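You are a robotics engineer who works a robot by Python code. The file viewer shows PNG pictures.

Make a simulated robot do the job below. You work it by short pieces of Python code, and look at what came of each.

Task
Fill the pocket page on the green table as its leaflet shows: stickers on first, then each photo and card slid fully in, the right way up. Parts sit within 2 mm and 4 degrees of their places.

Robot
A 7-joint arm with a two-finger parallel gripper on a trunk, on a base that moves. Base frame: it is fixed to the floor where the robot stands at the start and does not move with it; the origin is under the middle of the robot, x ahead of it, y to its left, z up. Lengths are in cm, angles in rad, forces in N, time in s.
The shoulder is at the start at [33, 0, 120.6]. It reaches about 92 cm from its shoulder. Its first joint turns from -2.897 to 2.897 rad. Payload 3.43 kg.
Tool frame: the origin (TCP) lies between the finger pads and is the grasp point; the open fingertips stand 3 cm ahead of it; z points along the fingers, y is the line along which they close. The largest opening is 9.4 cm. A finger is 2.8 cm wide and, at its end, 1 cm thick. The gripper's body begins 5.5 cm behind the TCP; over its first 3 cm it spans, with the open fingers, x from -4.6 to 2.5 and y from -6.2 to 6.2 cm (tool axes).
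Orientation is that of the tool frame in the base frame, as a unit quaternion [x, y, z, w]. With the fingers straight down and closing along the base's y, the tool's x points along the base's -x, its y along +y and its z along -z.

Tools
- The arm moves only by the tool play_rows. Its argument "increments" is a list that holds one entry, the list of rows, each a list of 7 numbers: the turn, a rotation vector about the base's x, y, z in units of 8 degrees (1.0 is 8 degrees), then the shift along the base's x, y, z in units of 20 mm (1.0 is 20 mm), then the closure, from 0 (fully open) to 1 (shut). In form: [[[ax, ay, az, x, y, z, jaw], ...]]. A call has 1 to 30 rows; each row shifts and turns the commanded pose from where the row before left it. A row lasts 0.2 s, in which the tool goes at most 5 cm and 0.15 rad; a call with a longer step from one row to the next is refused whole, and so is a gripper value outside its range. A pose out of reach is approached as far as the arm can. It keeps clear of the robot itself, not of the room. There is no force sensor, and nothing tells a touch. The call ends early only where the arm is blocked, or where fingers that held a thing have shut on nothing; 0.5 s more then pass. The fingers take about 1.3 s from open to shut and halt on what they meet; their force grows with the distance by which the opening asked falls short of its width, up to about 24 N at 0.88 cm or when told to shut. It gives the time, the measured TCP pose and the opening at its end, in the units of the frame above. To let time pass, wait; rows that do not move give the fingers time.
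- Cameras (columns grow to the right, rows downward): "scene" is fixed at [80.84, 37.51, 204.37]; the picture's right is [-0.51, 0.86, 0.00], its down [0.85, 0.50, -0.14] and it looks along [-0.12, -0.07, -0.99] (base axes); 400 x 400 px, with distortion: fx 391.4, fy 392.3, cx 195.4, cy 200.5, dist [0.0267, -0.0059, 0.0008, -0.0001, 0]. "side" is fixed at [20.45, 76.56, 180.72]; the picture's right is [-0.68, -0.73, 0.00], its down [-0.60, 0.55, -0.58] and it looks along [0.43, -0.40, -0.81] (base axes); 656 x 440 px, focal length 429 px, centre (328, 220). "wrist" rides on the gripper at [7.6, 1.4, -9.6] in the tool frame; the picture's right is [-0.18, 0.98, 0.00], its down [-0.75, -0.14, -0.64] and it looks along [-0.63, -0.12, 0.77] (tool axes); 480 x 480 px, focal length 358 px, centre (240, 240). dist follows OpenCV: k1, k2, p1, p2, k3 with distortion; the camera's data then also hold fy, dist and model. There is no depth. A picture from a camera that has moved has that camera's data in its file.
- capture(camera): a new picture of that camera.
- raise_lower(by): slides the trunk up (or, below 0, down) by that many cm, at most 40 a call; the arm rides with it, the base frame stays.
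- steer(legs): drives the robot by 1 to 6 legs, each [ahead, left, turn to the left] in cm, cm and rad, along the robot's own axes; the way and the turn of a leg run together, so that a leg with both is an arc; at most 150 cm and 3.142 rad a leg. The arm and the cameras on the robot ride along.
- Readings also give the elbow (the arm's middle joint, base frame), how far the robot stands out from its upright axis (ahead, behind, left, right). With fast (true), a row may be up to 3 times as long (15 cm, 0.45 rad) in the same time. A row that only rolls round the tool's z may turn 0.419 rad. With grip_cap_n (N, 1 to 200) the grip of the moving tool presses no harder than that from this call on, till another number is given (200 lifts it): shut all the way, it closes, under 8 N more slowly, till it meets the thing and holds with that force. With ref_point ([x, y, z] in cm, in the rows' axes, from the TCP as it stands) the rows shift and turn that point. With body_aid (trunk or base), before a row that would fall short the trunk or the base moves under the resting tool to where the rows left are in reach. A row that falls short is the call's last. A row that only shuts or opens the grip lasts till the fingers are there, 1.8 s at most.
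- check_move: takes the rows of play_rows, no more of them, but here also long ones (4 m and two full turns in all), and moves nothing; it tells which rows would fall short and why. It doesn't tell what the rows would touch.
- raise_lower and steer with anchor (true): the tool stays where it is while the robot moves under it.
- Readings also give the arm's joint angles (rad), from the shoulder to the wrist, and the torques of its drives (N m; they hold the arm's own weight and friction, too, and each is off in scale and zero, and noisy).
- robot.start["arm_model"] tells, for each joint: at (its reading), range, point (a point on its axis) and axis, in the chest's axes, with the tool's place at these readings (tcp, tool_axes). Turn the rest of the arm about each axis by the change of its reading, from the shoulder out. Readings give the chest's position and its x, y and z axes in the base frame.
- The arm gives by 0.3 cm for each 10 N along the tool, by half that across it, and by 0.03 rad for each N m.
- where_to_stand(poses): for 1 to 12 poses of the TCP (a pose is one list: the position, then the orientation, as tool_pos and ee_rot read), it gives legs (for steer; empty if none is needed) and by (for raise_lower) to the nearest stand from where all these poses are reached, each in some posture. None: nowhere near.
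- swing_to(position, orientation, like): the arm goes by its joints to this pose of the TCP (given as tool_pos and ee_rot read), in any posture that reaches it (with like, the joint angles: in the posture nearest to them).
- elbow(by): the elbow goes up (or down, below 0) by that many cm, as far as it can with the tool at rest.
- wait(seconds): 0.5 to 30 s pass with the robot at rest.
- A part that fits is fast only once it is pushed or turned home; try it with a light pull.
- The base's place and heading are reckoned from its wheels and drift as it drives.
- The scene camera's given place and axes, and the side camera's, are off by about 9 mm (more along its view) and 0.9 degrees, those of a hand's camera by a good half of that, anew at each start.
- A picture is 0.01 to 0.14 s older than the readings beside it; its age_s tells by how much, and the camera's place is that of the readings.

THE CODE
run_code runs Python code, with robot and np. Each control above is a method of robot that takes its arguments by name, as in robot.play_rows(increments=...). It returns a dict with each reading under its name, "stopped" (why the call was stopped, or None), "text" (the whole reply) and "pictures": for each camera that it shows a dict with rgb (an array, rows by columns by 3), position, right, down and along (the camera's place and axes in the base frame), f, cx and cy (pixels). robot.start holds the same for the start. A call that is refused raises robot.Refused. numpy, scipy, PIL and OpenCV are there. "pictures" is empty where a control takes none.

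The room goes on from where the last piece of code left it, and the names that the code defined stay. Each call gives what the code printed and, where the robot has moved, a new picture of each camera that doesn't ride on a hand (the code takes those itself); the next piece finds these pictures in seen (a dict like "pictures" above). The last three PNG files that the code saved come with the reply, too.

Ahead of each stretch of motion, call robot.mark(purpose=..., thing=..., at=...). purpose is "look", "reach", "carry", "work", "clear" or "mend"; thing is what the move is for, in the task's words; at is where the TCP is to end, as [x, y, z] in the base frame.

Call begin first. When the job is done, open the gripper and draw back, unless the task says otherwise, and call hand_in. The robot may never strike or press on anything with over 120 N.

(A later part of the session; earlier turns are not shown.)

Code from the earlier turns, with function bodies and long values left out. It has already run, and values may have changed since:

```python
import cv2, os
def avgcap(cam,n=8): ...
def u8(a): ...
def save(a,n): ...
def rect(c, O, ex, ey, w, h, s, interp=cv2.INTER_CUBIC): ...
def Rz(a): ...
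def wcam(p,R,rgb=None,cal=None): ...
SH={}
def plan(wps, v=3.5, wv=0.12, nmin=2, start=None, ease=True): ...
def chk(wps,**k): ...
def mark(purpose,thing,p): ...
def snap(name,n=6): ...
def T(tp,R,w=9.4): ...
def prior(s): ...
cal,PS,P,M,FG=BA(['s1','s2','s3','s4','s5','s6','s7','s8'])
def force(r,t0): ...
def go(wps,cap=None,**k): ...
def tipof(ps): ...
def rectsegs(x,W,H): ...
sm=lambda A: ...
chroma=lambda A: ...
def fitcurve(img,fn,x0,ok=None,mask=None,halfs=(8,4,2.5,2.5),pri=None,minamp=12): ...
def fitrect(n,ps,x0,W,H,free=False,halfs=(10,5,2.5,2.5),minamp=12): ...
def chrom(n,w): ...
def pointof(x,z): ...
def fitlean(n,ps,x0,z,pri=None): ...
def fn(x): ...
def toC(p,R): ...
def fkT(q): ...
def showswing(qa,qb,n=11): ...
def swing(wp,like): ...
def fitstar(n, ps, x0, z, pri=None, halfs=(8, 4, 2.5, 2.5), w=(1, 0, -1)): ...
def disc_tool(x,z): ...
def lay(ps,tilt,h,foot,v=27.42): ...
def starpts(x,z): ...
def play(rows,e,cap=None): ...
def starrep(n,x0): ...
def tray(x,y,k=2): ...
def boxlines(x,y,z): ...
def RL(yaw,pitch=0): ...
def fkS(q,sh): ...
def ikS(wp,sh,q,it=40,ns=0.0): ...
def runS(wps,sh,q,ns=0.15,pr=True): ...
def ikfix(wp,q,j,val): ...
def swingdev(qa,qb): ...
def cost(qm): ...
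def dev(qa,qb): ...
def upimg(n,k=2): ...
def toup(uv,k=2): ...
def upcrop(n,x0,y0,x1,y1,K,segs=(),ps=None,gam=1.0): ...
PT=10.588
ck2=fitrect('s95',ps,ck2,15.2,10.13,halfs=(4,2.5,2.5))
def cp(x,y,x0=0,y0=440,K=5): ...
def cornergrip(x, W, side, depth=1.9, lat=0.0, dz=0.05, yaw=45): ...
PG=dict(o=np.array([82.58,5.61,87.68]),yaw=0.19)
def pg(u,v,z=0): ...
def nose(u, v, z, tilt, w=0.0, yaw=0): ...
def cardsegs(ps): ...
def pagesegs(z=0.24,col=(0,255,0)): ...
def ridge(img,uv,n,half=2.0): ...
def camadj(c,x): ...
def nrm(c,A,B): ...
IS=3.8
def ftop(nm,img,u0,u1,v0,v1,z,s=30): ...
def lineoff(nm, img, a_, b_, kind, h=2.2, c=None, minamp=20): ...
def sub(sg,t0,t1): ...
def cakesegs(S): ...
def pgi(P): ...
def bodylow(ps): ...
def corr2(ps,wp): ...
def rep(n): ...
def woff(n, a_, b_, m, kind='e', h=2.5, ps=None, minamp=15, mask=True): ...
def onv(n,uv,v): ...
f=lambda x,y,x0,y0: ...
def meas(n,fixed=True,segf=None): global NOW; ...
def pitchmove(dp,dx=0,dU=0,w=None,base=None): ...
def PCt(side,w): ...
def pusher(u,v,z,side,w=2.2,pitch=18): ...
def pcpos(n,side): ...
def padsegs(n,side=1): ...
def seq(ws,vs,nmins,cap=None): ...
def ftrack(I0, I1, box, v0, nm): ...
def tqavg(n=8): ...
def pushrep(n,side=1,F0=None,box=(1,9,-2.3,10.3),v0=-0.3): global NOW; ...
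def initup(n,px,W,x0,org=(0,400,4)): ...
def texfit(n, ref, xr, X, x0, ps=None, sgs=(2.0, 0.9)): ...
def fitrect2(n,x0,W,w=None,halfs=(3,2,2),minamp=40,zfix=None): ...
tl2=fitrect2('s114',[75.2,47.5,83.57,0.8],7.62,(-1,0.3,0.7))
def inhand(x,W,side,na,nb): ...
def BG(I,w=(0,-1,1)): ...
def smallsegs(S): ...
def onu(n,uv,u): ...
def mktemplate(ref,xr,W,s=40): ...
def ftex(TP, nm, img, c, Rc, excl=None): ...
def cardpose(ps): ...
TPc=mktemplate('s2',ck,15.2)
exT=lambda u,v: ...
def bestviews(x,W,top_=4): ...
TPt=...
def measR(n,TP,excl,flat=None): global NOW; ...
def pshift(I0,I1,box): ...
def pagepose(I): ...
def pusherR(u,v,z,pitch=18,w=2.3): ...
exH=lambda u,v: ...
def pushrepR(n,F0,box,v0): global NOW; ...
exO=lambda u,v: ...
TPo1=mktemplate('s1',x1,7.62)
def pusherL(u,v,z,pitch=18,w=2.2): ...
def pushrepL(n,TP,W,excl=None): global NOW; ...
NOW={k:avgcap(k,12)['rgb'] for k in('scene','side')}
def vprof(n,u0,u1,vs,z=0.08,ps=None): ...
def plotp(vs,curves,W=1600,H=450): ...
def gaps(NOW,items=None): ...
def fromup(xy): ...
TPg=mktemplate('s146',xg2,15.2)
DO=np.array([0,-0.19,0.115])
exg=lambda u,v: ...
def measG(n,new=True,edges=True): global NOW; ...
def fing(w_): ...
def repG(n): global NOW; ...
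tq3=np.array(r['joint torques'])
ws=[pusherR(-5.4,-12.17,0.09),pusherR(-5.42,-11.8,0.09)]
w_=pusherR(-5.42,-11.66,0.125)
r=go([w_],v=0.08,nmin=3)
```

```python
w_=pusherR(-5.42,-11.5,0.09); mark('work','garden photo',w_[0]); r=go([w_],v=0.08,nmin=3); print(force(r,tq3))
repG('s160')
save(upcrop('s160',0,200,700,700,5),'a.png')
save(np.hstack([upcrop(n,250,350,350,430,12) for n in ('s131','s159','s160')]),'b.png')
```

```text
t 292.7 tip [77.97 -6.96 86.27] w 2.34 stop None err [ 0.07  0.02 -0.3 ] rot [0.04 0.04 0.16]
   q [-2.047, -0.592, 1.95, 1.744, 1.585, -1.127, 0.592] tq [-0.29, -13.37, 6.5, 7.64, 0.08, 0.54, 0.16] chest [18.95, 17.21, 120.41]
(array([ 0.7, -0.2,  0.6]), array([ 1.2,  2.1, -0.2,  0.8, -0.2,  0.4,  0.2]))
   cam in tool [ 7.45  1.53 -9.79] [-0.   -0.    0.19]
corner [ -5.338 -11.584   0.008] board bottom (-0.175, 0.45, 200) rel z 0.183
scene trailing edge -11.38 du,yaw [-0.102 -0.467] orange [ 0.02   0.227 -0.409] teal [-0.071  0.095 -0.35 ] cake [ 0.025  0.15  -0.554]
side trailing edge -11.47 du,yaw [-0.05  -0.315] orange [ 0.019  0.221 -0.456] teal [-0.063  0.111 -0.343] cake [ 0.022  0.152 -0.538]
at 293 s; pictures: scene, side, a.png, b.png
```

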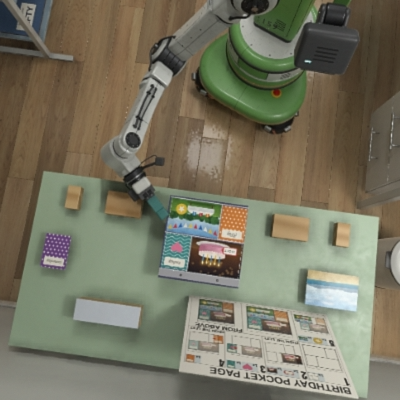

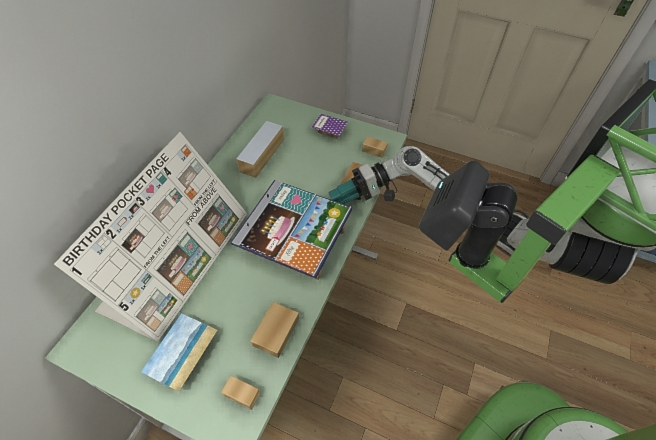

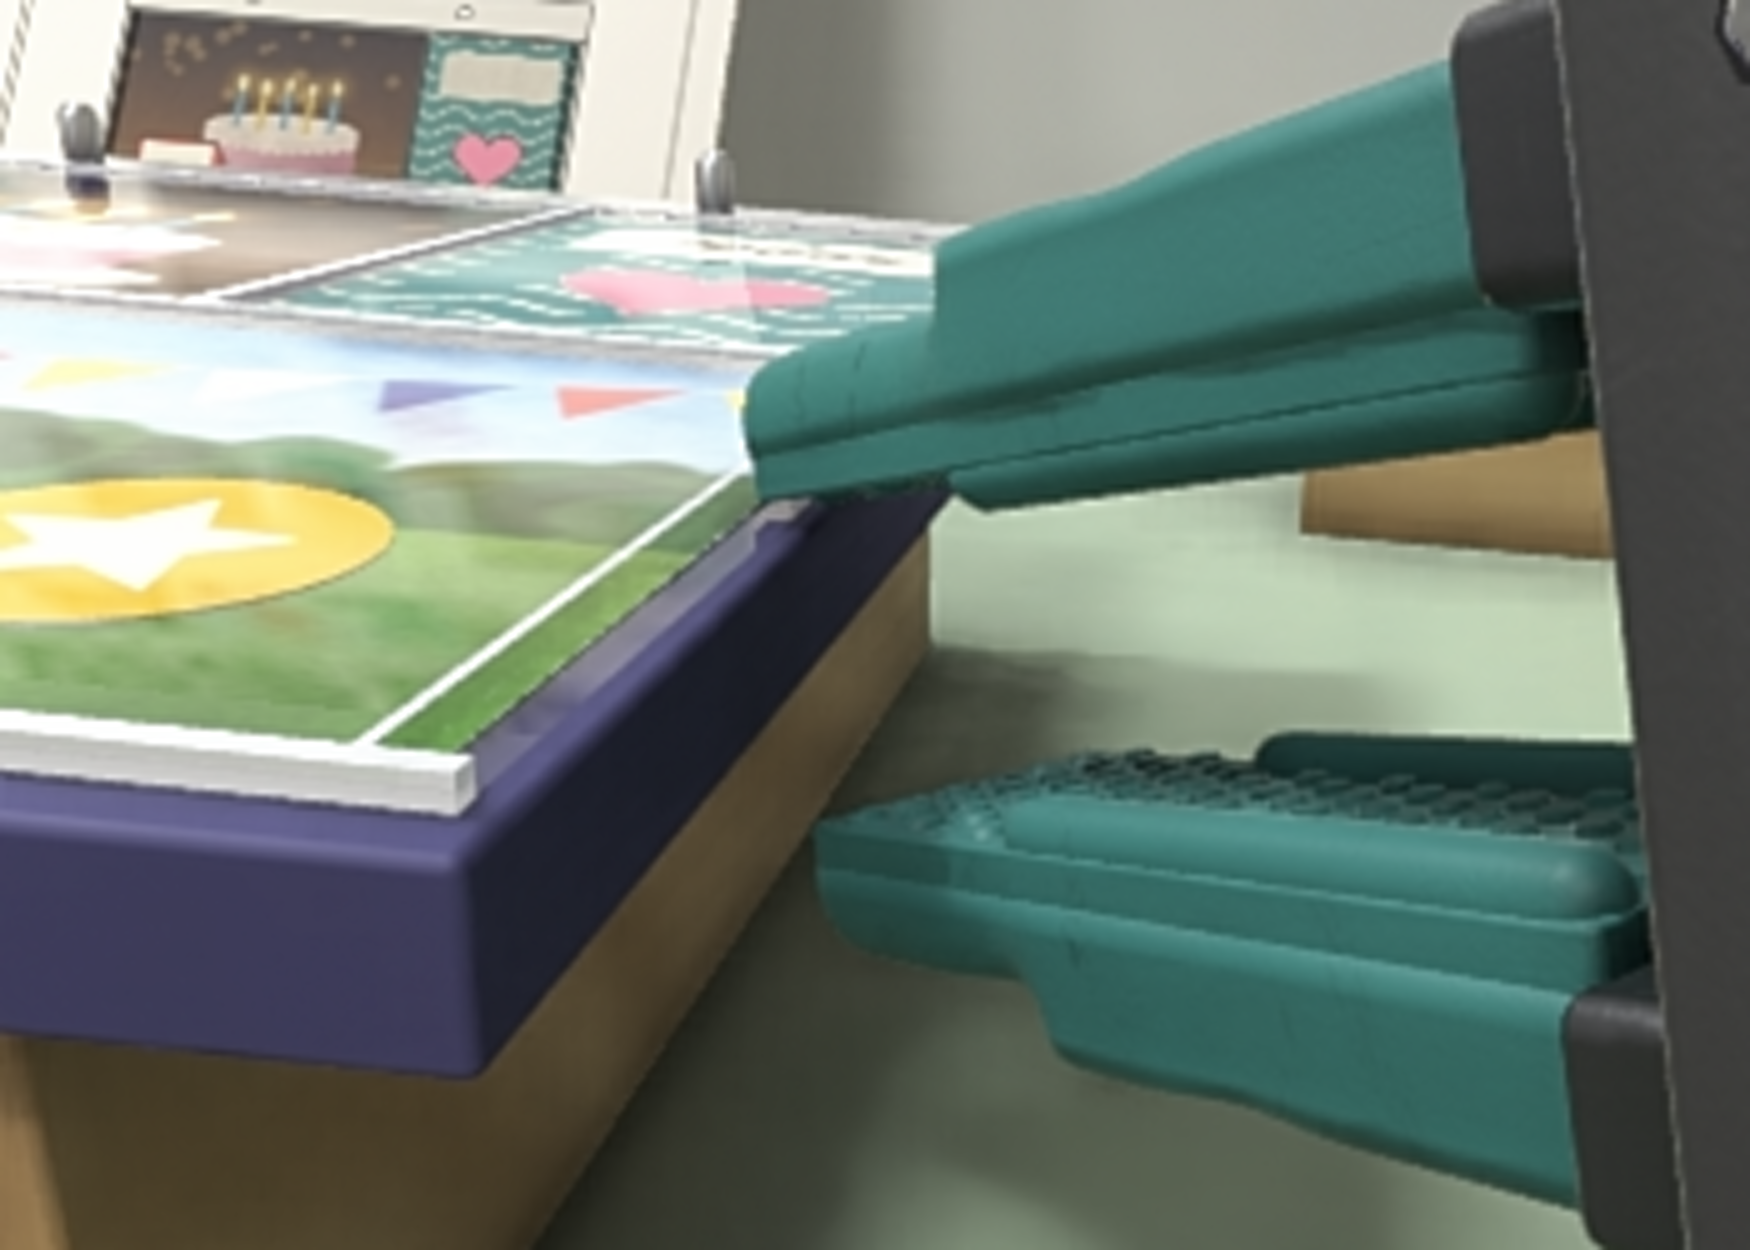

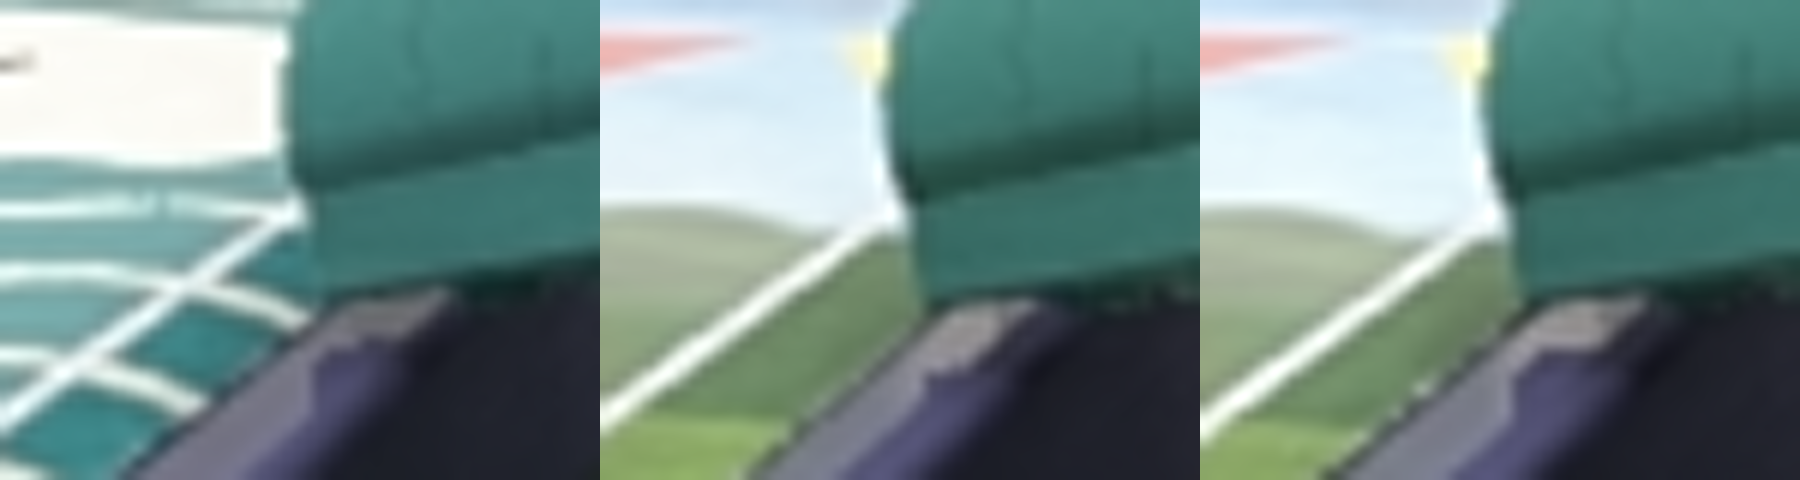

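```python
F160=NOW
w1=pusherR(-5.42,-11.8,0.32)
w2=[pusherR(-5.8,-13.2,1.6),T([73.5,-8,94.5],RL(45,20),4.5),T([68,0,99],RL(45,22),9.4)]
r=chk([w1]+w2,v=2.0)
assert 'every row' in r['text']
mark('clear','garden photo',w2[-1][0]); rows1,e=plan([w1],v=0.25,nmin=2); rows2,e=plan(w2,v=2.2,start=e); play(rows1+rows2,e)
n='s161'; s=snap(n,14); PS[n]=prior(s)
NOW={k:avgcap(k,14)['rgb'] for k in('scene','side')}
for nm in NOW: print(nm,'garden since press',ftrack(F160[nm],NOW[nm],(-9.5,-1,-9.5,2.8),0,nm),'orange',ftrack(F160[nm],NOW[nm],(-9.5,-1,4.8,10.4),0,nm)[0])
gaps(NOW,[('cake',TPc,15.2,PT/2,3.85,-IS,1),('teal',TPt,7.62,PT/2,-7.75,-IS,-1),('orange',TPo1,7.62,-PT/2,7.8,IS,1),('garden',TPg,15.2,-PT/2,-3.85,IS,-1)])
save(upcrop(n,0,0,960,960,3),'a.png')
save(np.hstack([ftop(nm,NOW[nm],-13,15,-14,14,0.05,32) for nm in NOW]),'b.png')
```

```text
13 rows: every row is in reach
t 296.1 tip [68.06 -0.01 98.73] w 9.36 stop None err [ 0.06 -0.01 -0.28] rot [ 0.21 -0.07  0.04]
   q [-1.768, -0.531, 1.81, 2.377, 1.393, -1.311, 1.108] tq [0.13, -9.24, 5.77, 6.65, -0.35, 1.16, 0.07] chest [18.97, 17.12, 120.47]
   cam in tool [ 7.62  1.6  -9.89] [ 0.02 -0.    0.21]
scene garden since press (array([-0.003,  0.019,  0.071]), 0.12) orange [ 0.    -0.002  0.023]
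side garden since press (array([-0.003,  0.012,  0.058]), 0.1) orange [-0.001 -0.003  0.033]
scene cake centre u 5.50 v 4.08 yaw -1.17 seam -3.59 -0.21 lead-seam centre 0.06 trail 11.68
scene teal centre u 5.20 v -7.61 yaw -0.84 seam -3.59 -0.21 lead-seam centre 0.21 trail -11.42
scene orange centre u -5.20 v 7.95 yaw 0.04 seam 3.86 0.62 lead-seam centre 0.27 trail 11.76
scene garden centre u -5.39 v -3.78 yaw -0.44 seam 3.86 0.62 lead-seam centre 0.04 trail -11.38
side cake centre u 5.46 v 4.05 yaw -0.91 seam -3.70 0.03 lead-seam centre 0.15 trail 11.65
side teal centre u 5.16 v -7.67 yaw -0.55 seam -3.70 0.03 lead-seam centre 0.16 trail -11.48
side orange centre u -5.16 v 7.93 yaw -0.09 seam 3.87 0.42 lead-seam centre 0.26 trail 11.74
side garden centre u -5.35 v -3.84 yaw -0.31 seam 3.87 0.42 lead-seam centre 0.11 trail -11.44
at 296 s; pictures: scene, side, a.png, b.png
```

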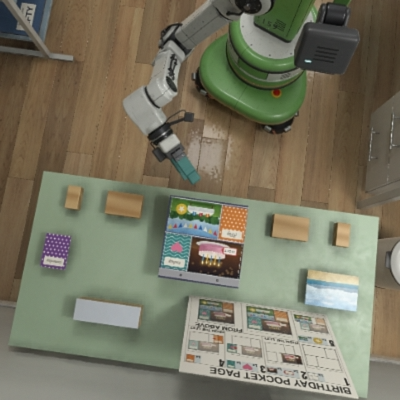

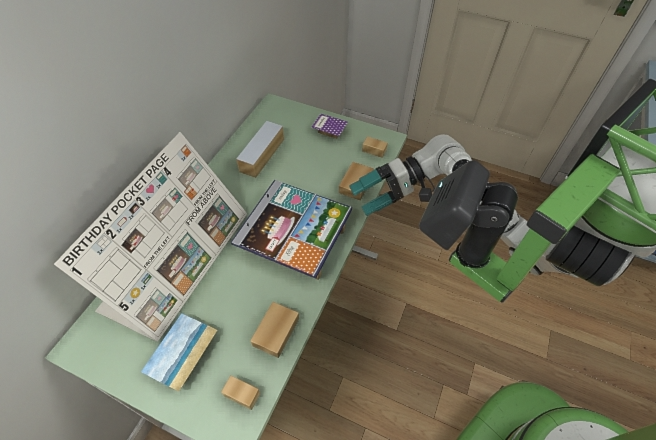

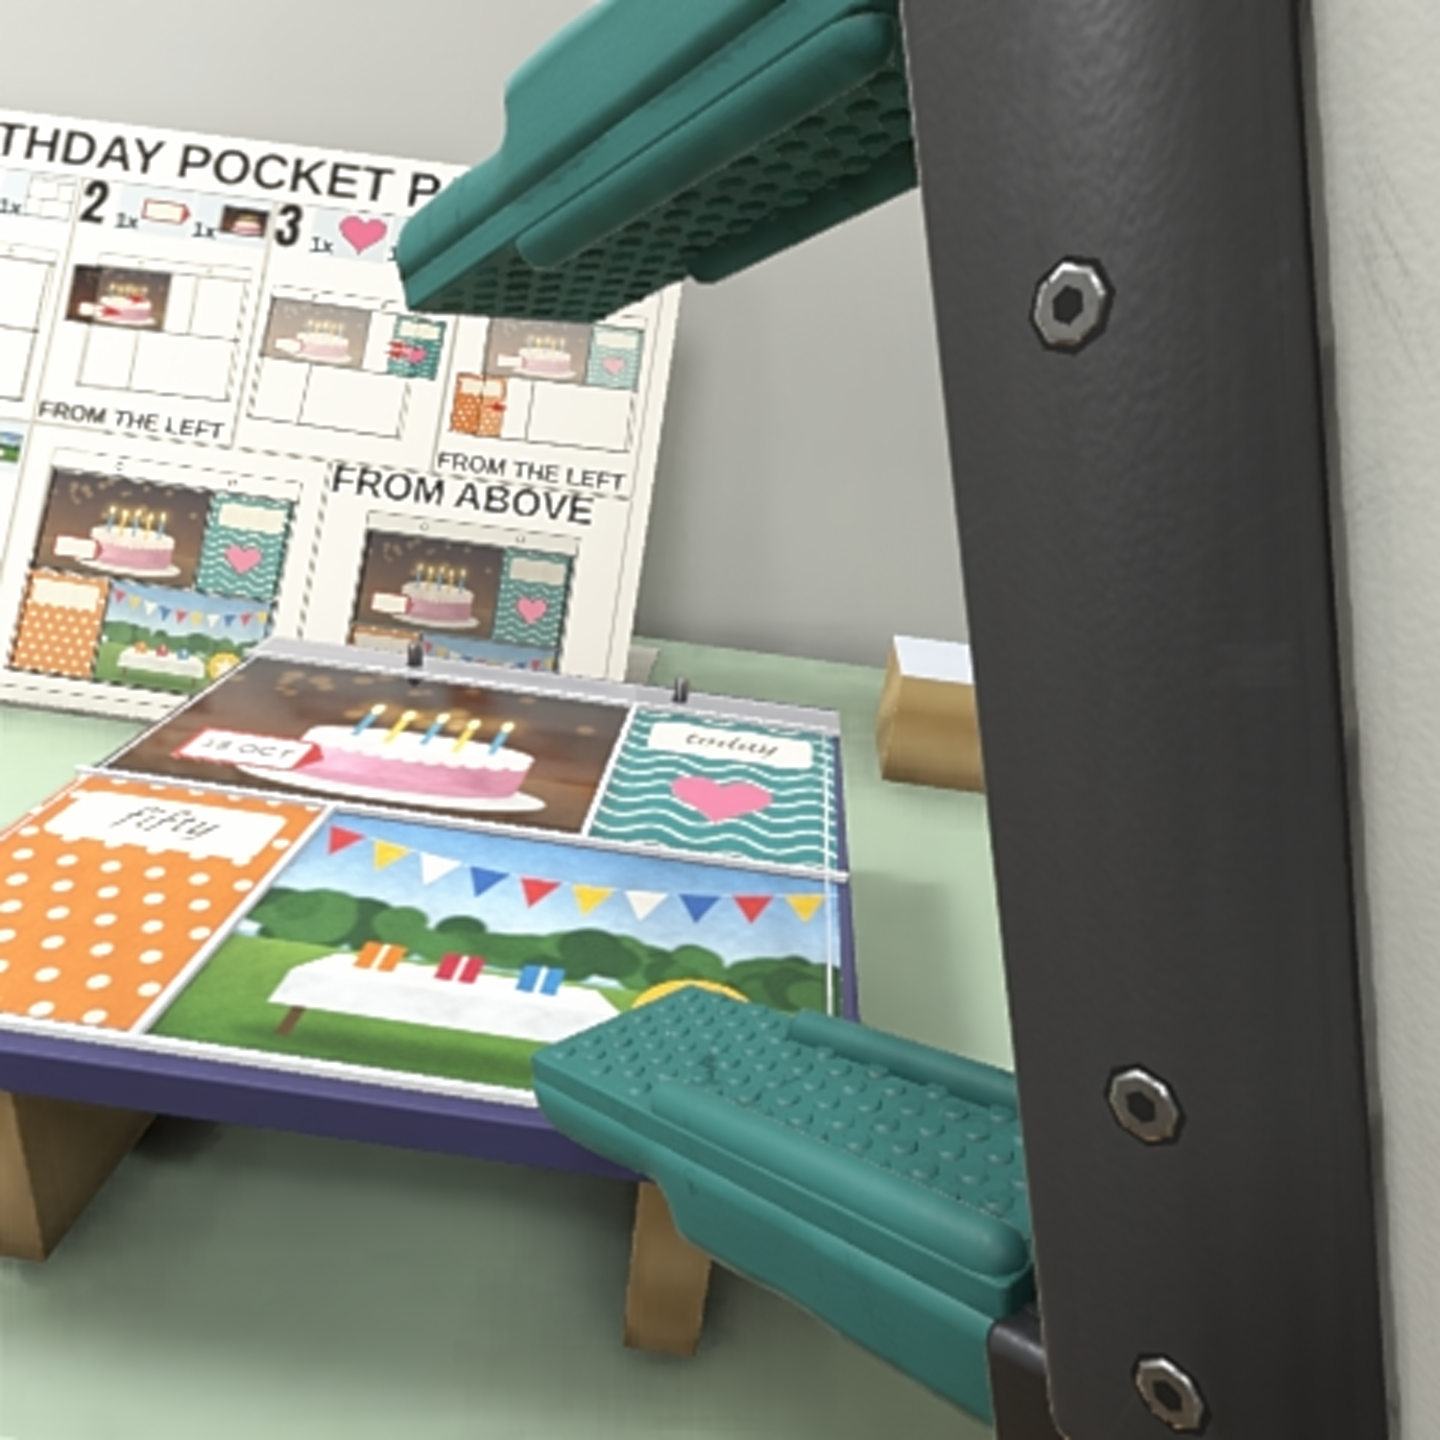

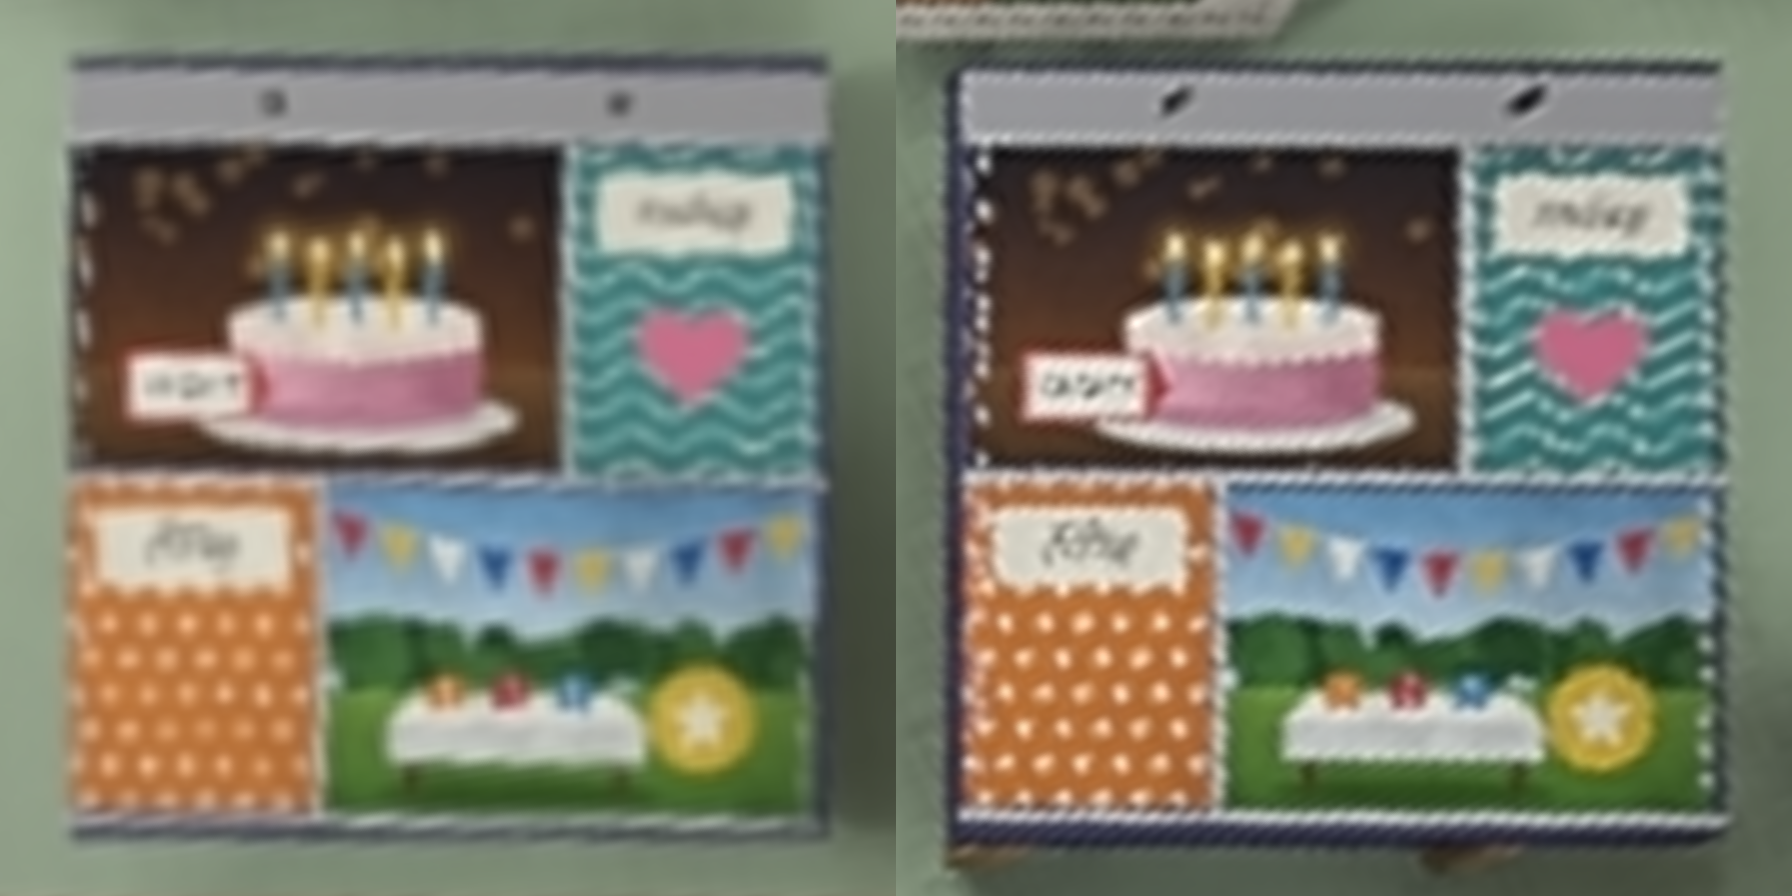

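```python
n='s161'; c=dict(wcam(PS[n][0]+DO,PS[n][1])); c['rgb']=SH[n]['rgb']
top=u8(rect(c,pg(13,13,0.02),Rz(PG['yaw'])@[0,-1,0],Rz(PG['yaw'])@[-1,0,0],26,25,60)); save(top,'a.png')
save(np.hstack([upcrop(n,360,450,480,580,14),upcrop(n,100,540,220,670,14)]),'b.png')
st=robot.start['pictures']
def cr(I,nm): 
    I=u8(np.asarray(I,float)); a=I[160:400,0:400] if nm=='scene' else I[90:440,30:430]
    return cv2.resize(a,None,fx=2.3,fy=2.3,interpolation=cv2.INTER_CUBIC)
save(np.vstack([np.hstack([cr(st[nm]['rgb'],nm),cr(NOW[nm],nm)]) for nm in('scene','side')]),'c.png')
# stickers against their cards: template fit of the sticker area alone versus the rest of the card
for name,TP,u,v,su,sv,rad in [('heart',TPt,5.18,-7.64,-1.3,0,2.5),('star',TPg,-5.37,-3.81,-1.98,-4.2,2.1),('label',TPc,5.48,4.07,-2.3,3.7,2.7)]:
    for nm in NOW:
        ins=lambda a,b:np.hypot(a-su,b-sv)<rad
        try: print(name,nm,(ftex(TP,nm,NOW[nm],pg(u,v,.04),Rz(PG['yaw']),lambda a,b:~ins(a,b))[0]-ftex(TP,nm,NOW[nm],pg(u,v,.04),Rz(PG['yaw']),ins)[0]).round(2))
        except Exception as ex: print(name,nm,ex)
```

```text
heart scene [-0.29  0.64  9.74]
heart side [0.07 0.1  1.5 ]
star scene [ 0.01 -0.06 -0.8 ]
star side [-0.08 -0.06  0.78]
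label scene [ -0.07  -0.52 -11.7 ]
label side [ 0.12 -0.37 -7.51]
at 296 s; pictures: a.png, b.png, c.png
```

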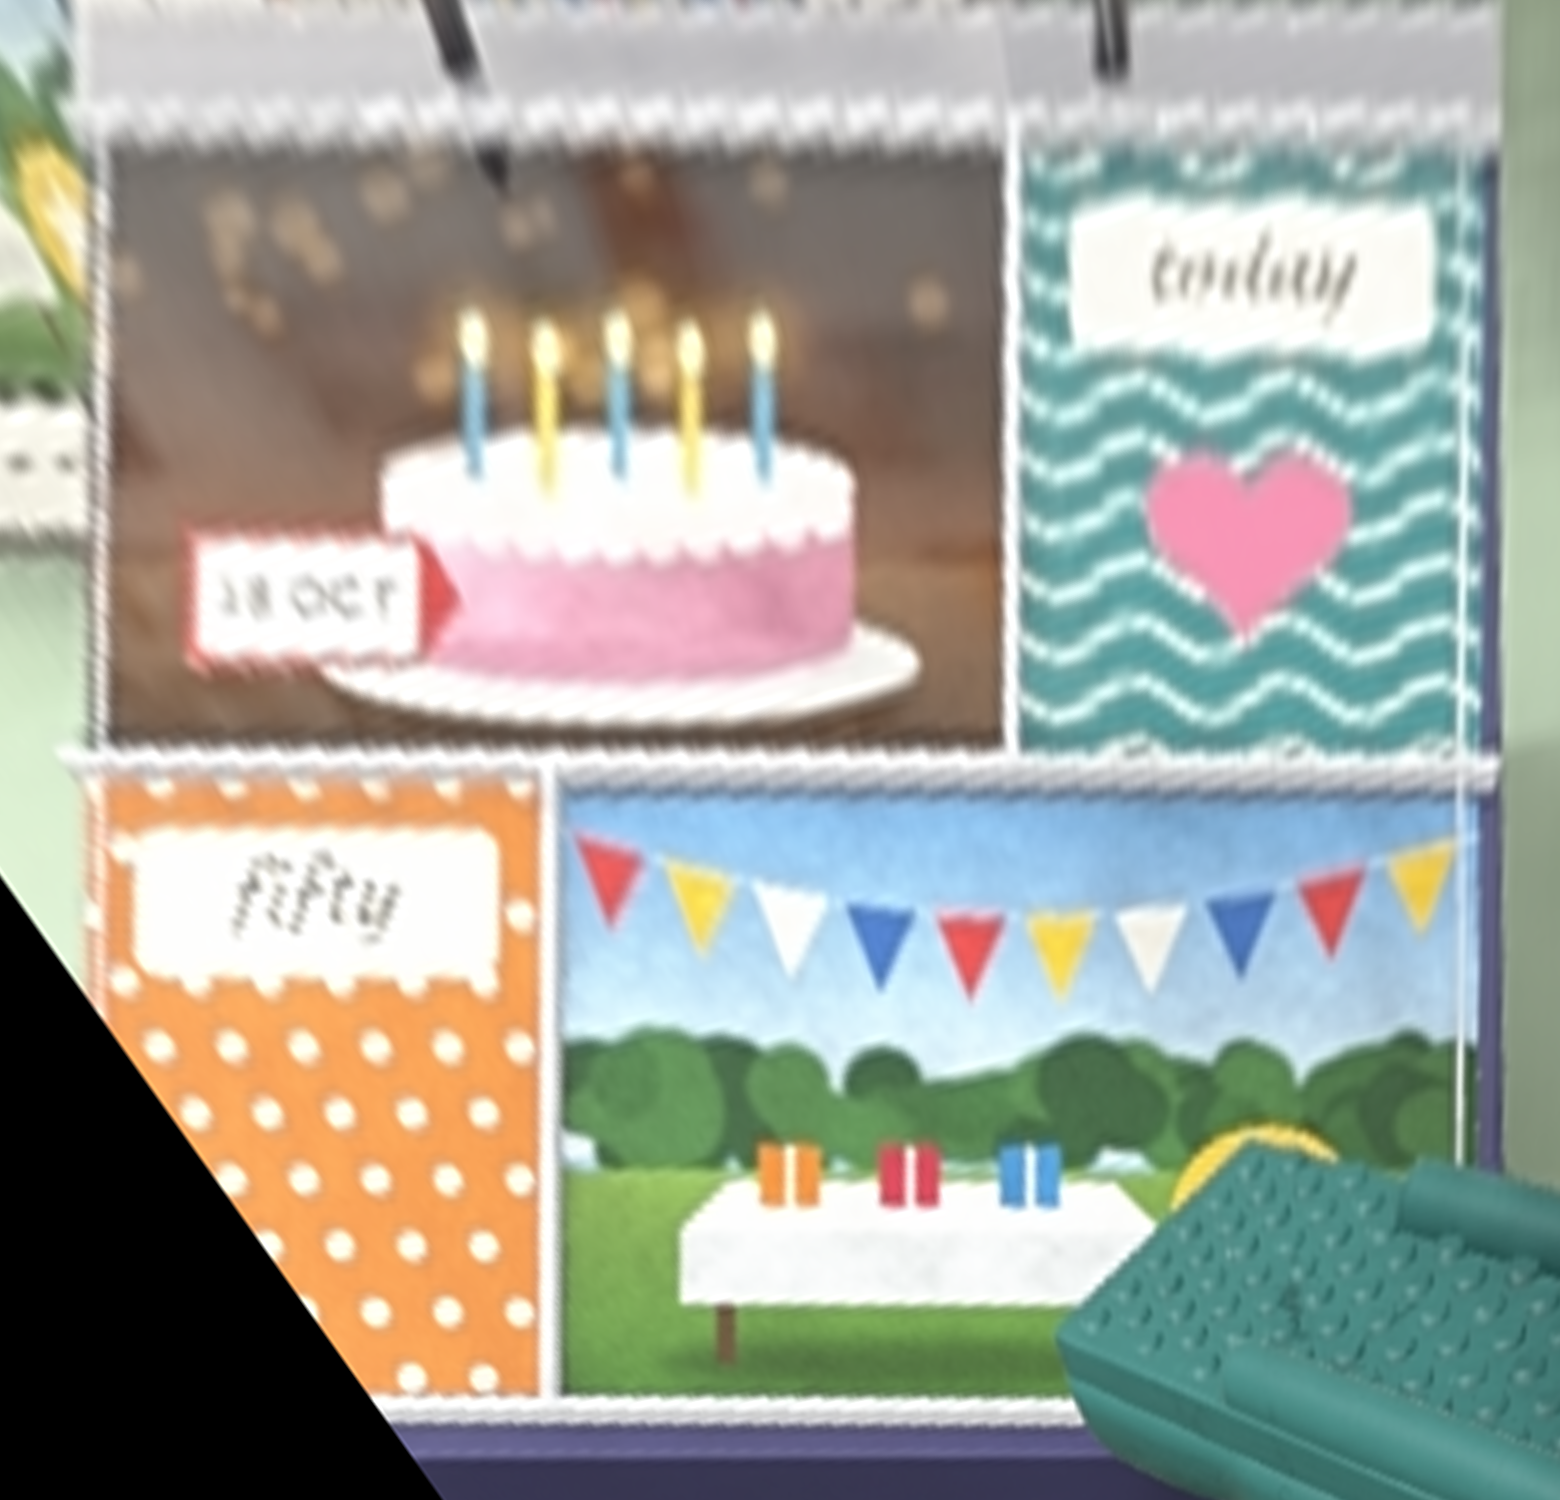

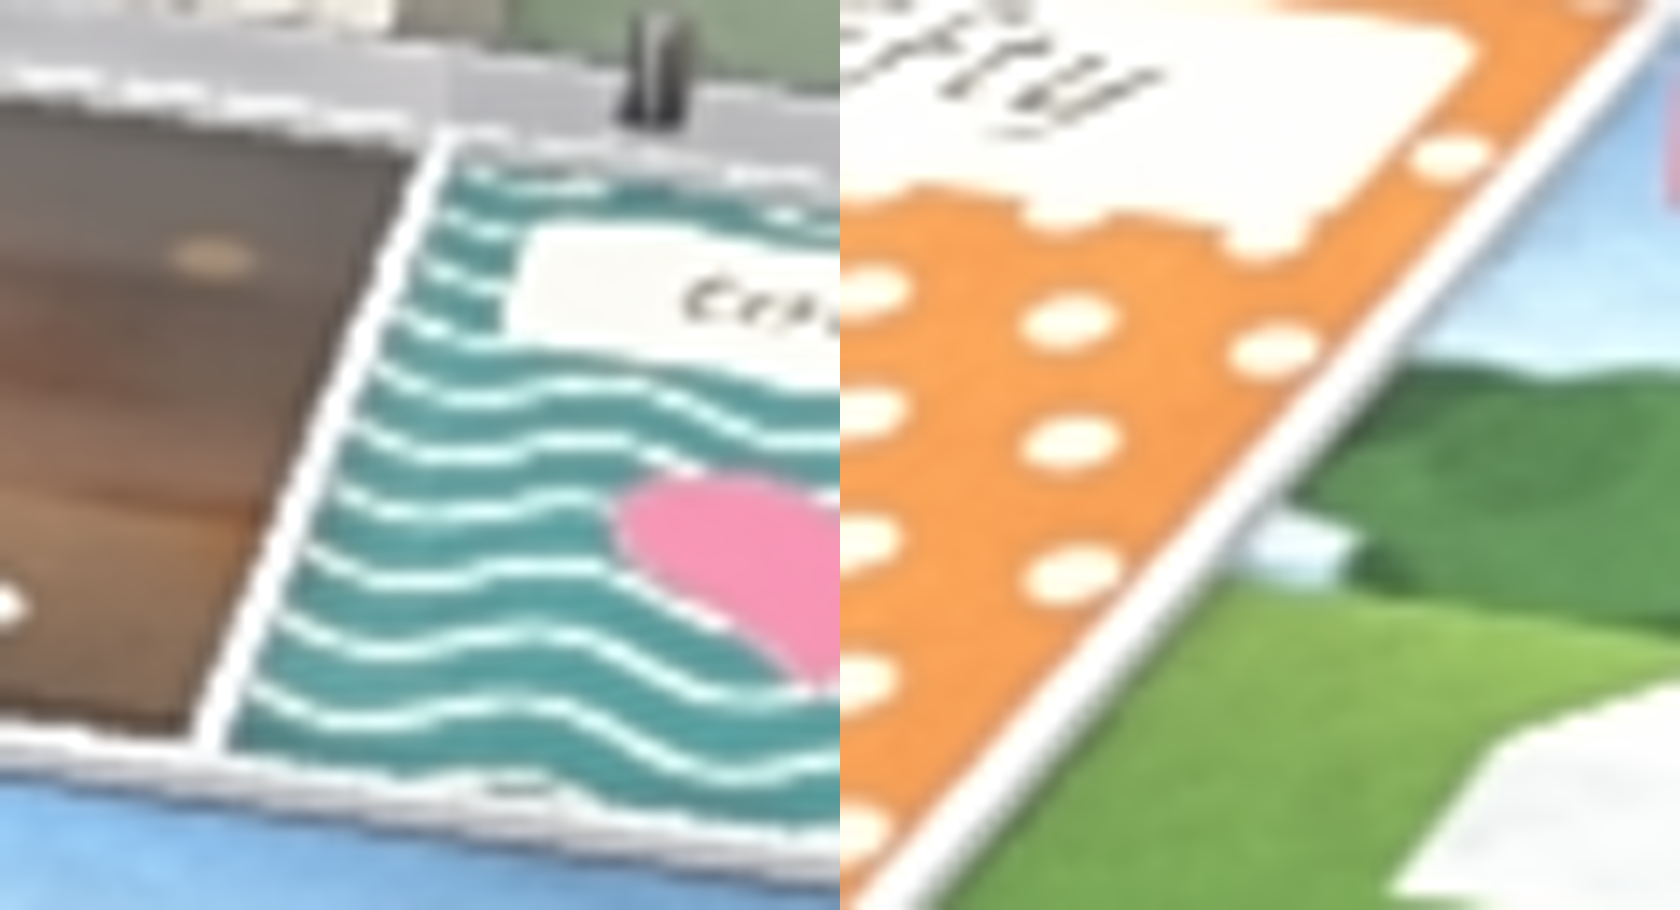

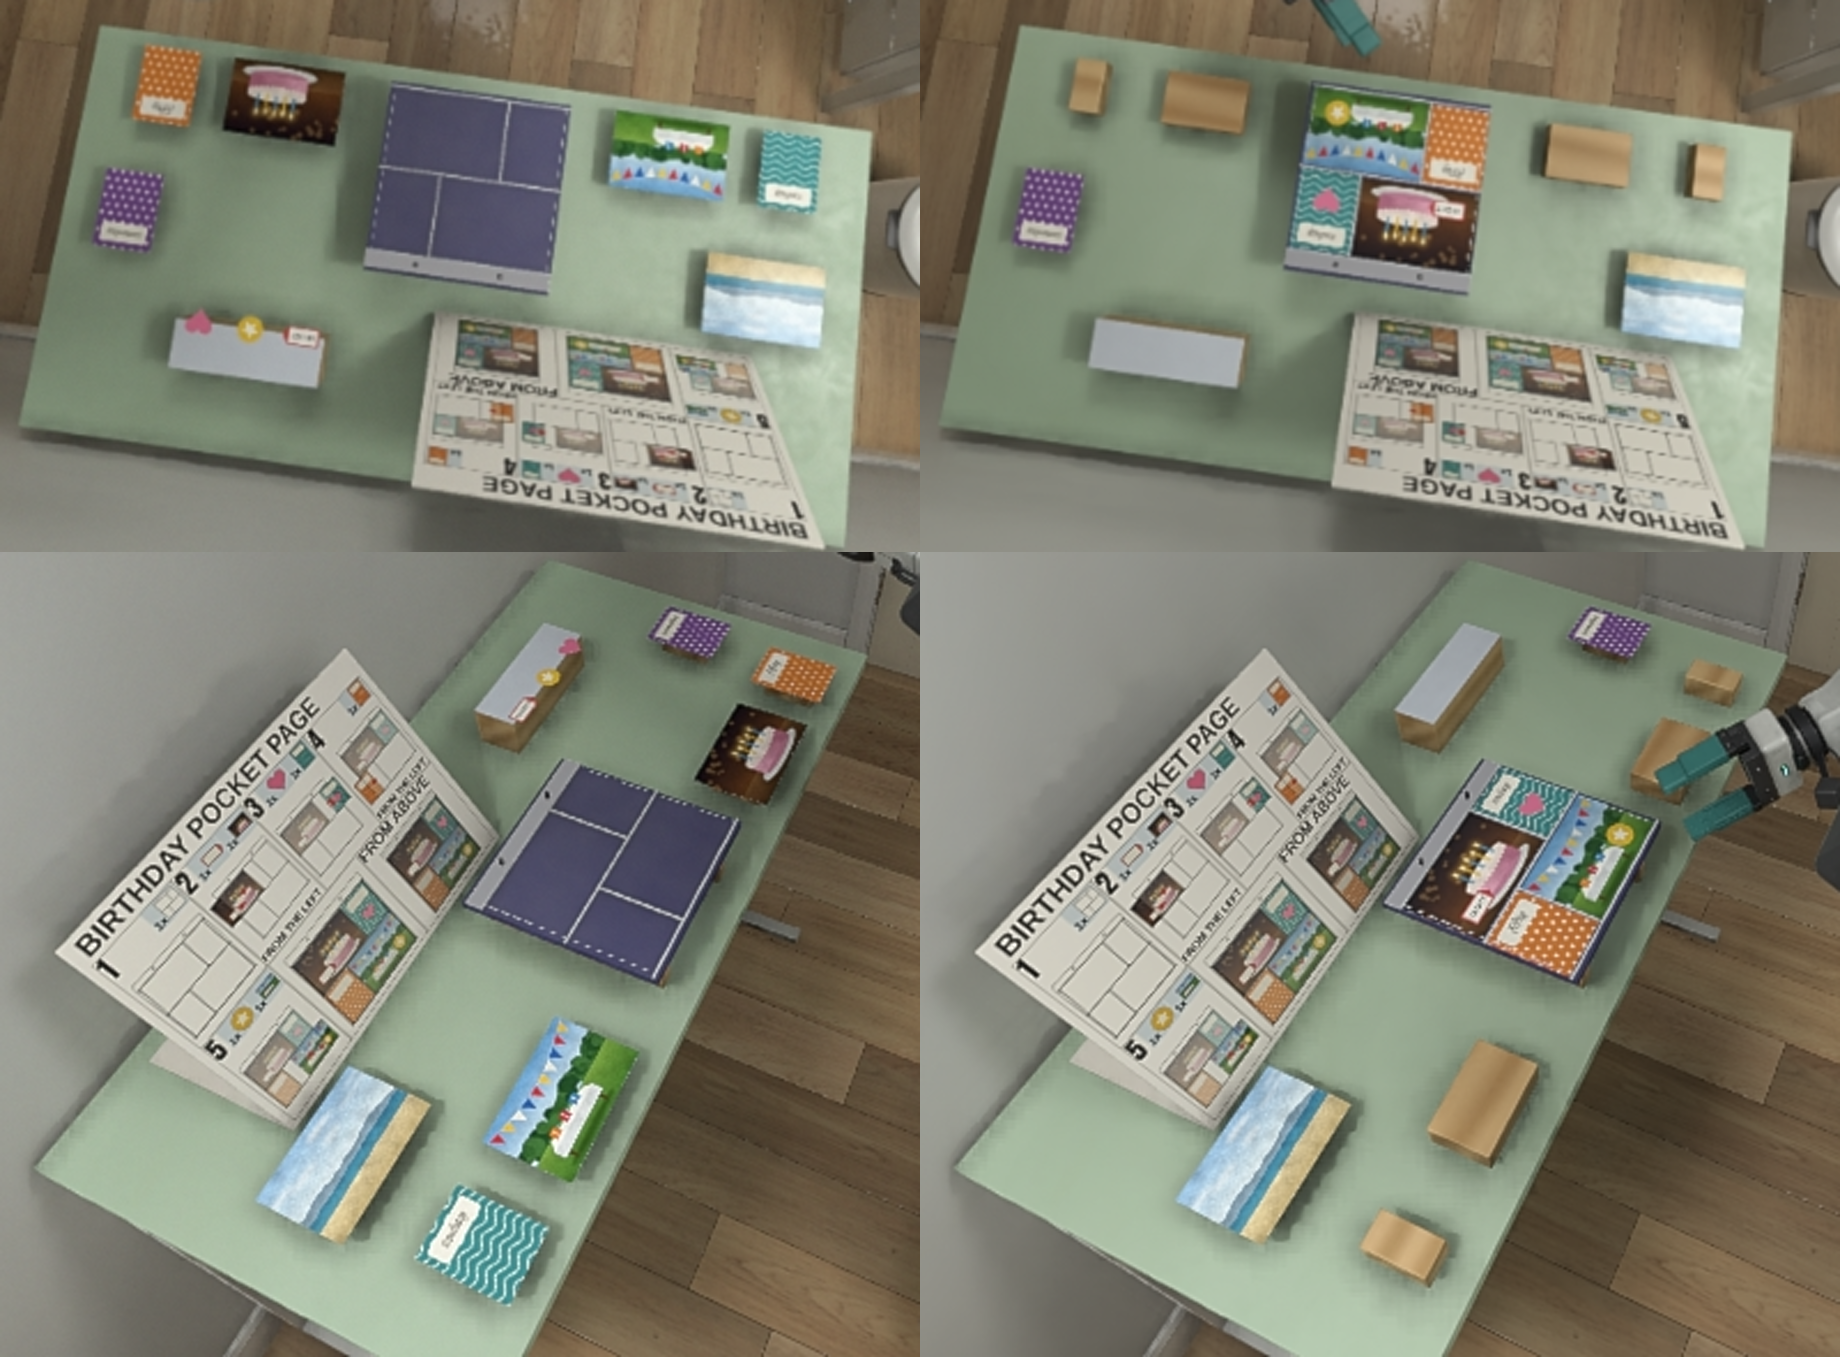

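```python
def cardview(u,v,W,yaw=-0.3,s=40):
    R=Rz(PG['yaw']+yaw); return u8(rect(c,pg(u,v,0.02)+R@[10.13/2,W/2,0],R@[0,-1,0],R@[-1,0,0],W,10.13,s))
rows=[]
for TP,u,v,W in((TPc,5.42,3.89,15.2),(TPt,5.4,-7.83,7.62)):
    A=u8(TP['I']*(0.35+0.65*TP['m'][...,None])); B=cardview(u,v,W,0); B=cv2.resize(B,A.shape[1::-1]); rows.append(np.vstack([A,B,u8(A*0.5+B*0.5)]))
save(cv2.resize(np.hstack(rows),None,fx=1.4,fy=1.4,interpolation=cv2.INTER_CUBIC),'a.png')
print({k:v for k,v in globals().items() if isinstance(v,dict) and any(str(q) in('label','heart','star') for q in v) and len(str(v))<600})
```

```text
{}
at 296 s; pictures: a.png
```

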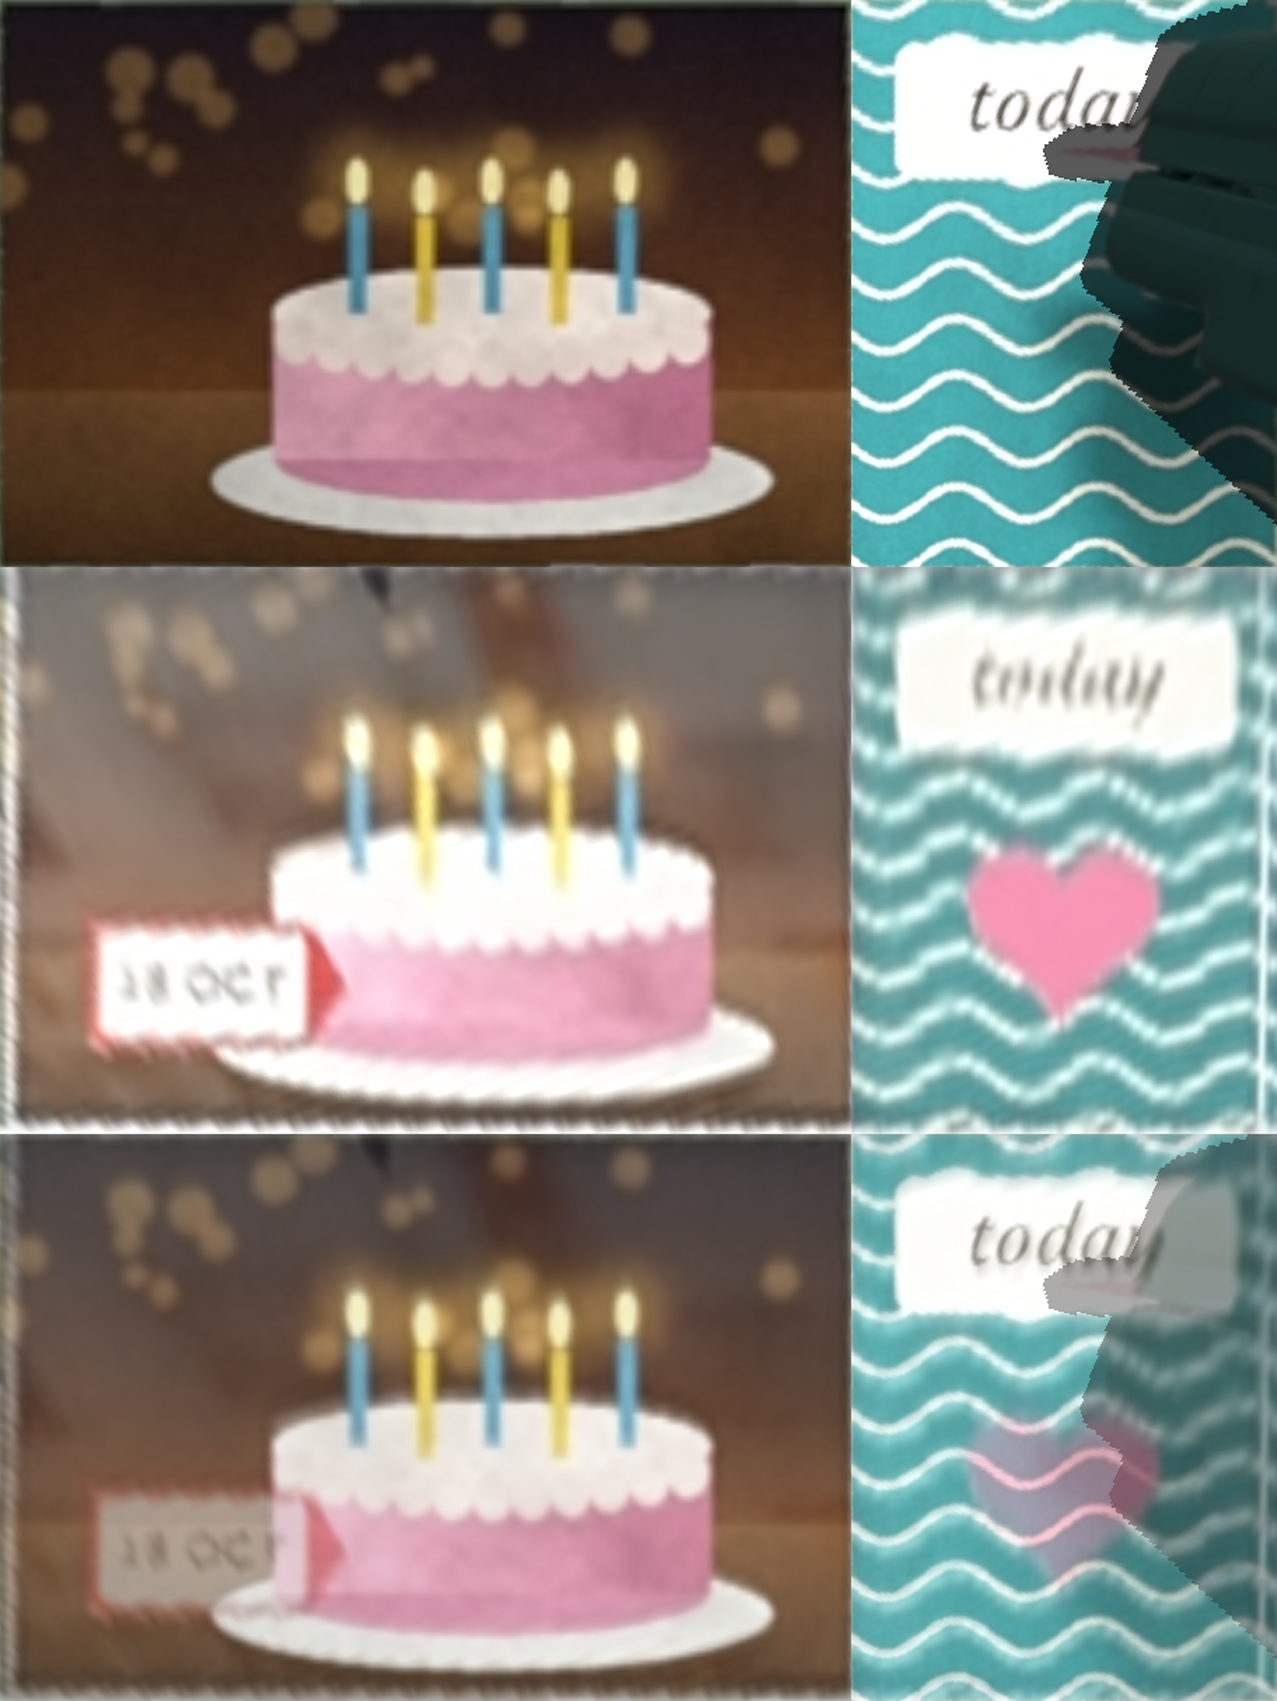

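```python
cand={k:v for k,v in globals().items() if isinstance(v,np.ndarray) and v.shape==(4,) and 83<v[2]<84.2}
print({k:v.round(2).tolist() for k,v in cand.items()})
for k in ['s%d'%i for i in range(88,120)]:
    if k in PS: print(k,round(SH[k]['r']['time']),tipof(PS[k]).round(1),end=' | ')
```

```text
{'x': [75.33, 47.46, 83.54, 0.35], 'tl': [75.36, 47.62, 83.52, 0.23], 'tl0': [75.36, 47.62, 83.52, 0.1], 'gd0': [75.46, 31.57, 83.44, 0.07], 'gd': [75.38, 31.68, 83.55, 0.35], 'x1': [75.57, -36.28, 83.57, 0.14], 'ck2': [75.62, -20.38, 83.66, 0.37], 'x97': [75.48, -19.71, 83.61, 0.53], 'tl2': [75.29, 47.56, 83.56, 1.25], 'tl3': [75.15, 47.52, 83.58, 1.18], 'x48': [75.34, 47.63, 83.56, 0.25], 'or2': [75.77, -36.54, 83.64, 0.15], 'xg': [75.98, 31.55, 83.6, 2.45], 'xg2': [75.82, 31.51, 83.65, 2.5], 'xg3': [75.51, 31.43, 83.75, 2.43]}
s88 145 [73.4 27.5 84.4] | s89 147 [73.4 27.5 83.6] | s90 150 [73.6 27.5 84.6] | s91 151 [73.7 27.5 83.6] | s92 152 [73.2 27.6 83.6] | s95 162 [67.5 -9.7 91.7] | s96 163 [ 69.8 -12.4  83.9] | s97 164 [ 71.6 -14.2  83.6] | s98 166 [ 71.6 -14.2  83.6] | s99 167 [ 71.4 -14.1  85.7] | s100 171 [83.7 32.5 90.9] | s101 172 [83.8 31.6 89.1] | s102 175 [83.8 30.  88.4] | s103 176 [83.9 29.  88.2] | s104 178 [83.8 23.9 87.8] | s105 180 [83.9 19.  87.6] | s106 183 [87.7 21.5 87.1] | s107 185 [87.8 19.7 86.5] | s108 188 [87.7 18.9 86.3] | s109 190 [87.7 18.  86.5] | s110 193 [87.8 18.  86.6] | s111 196 [87.7 18.5 86.6] | s112 197 [87.7 18.3 86.5] | s113 197 [87.7 18.2 86.5] | s114 202 [66.9 40.5 90.5] | s115 204 [69.7 43.2 83.5] | s116 205 [71.4 45.  83.6] | s117 206 [71.3 45.1 83.6] | s118 208 [71.2 45.  85.6] | s119 213 [ 83.9 -13.6  90.5] |
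at 296 s; pictures: none, as the robot has not moved
```

```python
def oldview(n,x,W,s=40):
    cc=dict(wcam(*PS[n])); cc['rgb']=SH[n]['rgb']; R=Rz(x[3]); return u8(rect(cc,x[:3]+R@[10.13/2,W/2,0],R@[0,-1,0],R@[-1,0,0],W,10.13,s))
rows=[]
for n,x,u,v,W,box in(('s95',ck2,5.42,3.89,15.2,(50,240,260,360)),('s114',tl2,5.4,-7.83,7.62,(70,185,235,340))):
    A=oldview(n,x,W); B=cv2.resize(cardview(u,v,W,0),A.shape[1::-1])
    g=lambda I:cv2.GaussianBlur(I.astype(np.float32).mean(2),(0,0),4)-cv2.GaussianBlur(I.astype(np.float32).mean(2),(0,0),20)
    m=np.zeros(A.shape[:2],np.uint8); m[20:-20,20:-20]=255; m[box[1]:box[3],box[0]:box[2]]=0
    try:
        _,H=cv2.findTransformECC(g(A),g(B),np.eye(2,3,dtype=np.float32),cv2.MOTION_AFFINE,(3,200,1e-6),m,1); B=cv2.warpAffine(B,H,A.shape[1::-1],flags=cv2.INTER_CUBIC|cv2.WARP_INVERSE_MAP); print(_,H.round(3).tolist())
    except Exception as ex: print('ecc',ex)
    rows.append(np.vstack([A,B,u8(A*0.5+B*0.5)]))
save(cv2.resize(np.hstack(rows),None,fx=1.4,fy=1.4,interpolation=cv2.INTER_CUBIC),'a.png')
```

```text
0.8310237897641714 [[0.9950000047683716, 0.004999999888241291, -3.75600004196167], [0.00800000037997961, 1.003999948501587, -7.5329999923706055]]
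0.864004597132537 [[1.0, -0.009999999776482582, 3.7709999084472656], [0.0, 1.003999948501587, 4.729000091552734]]
at 296 s; pictures: a.png
```

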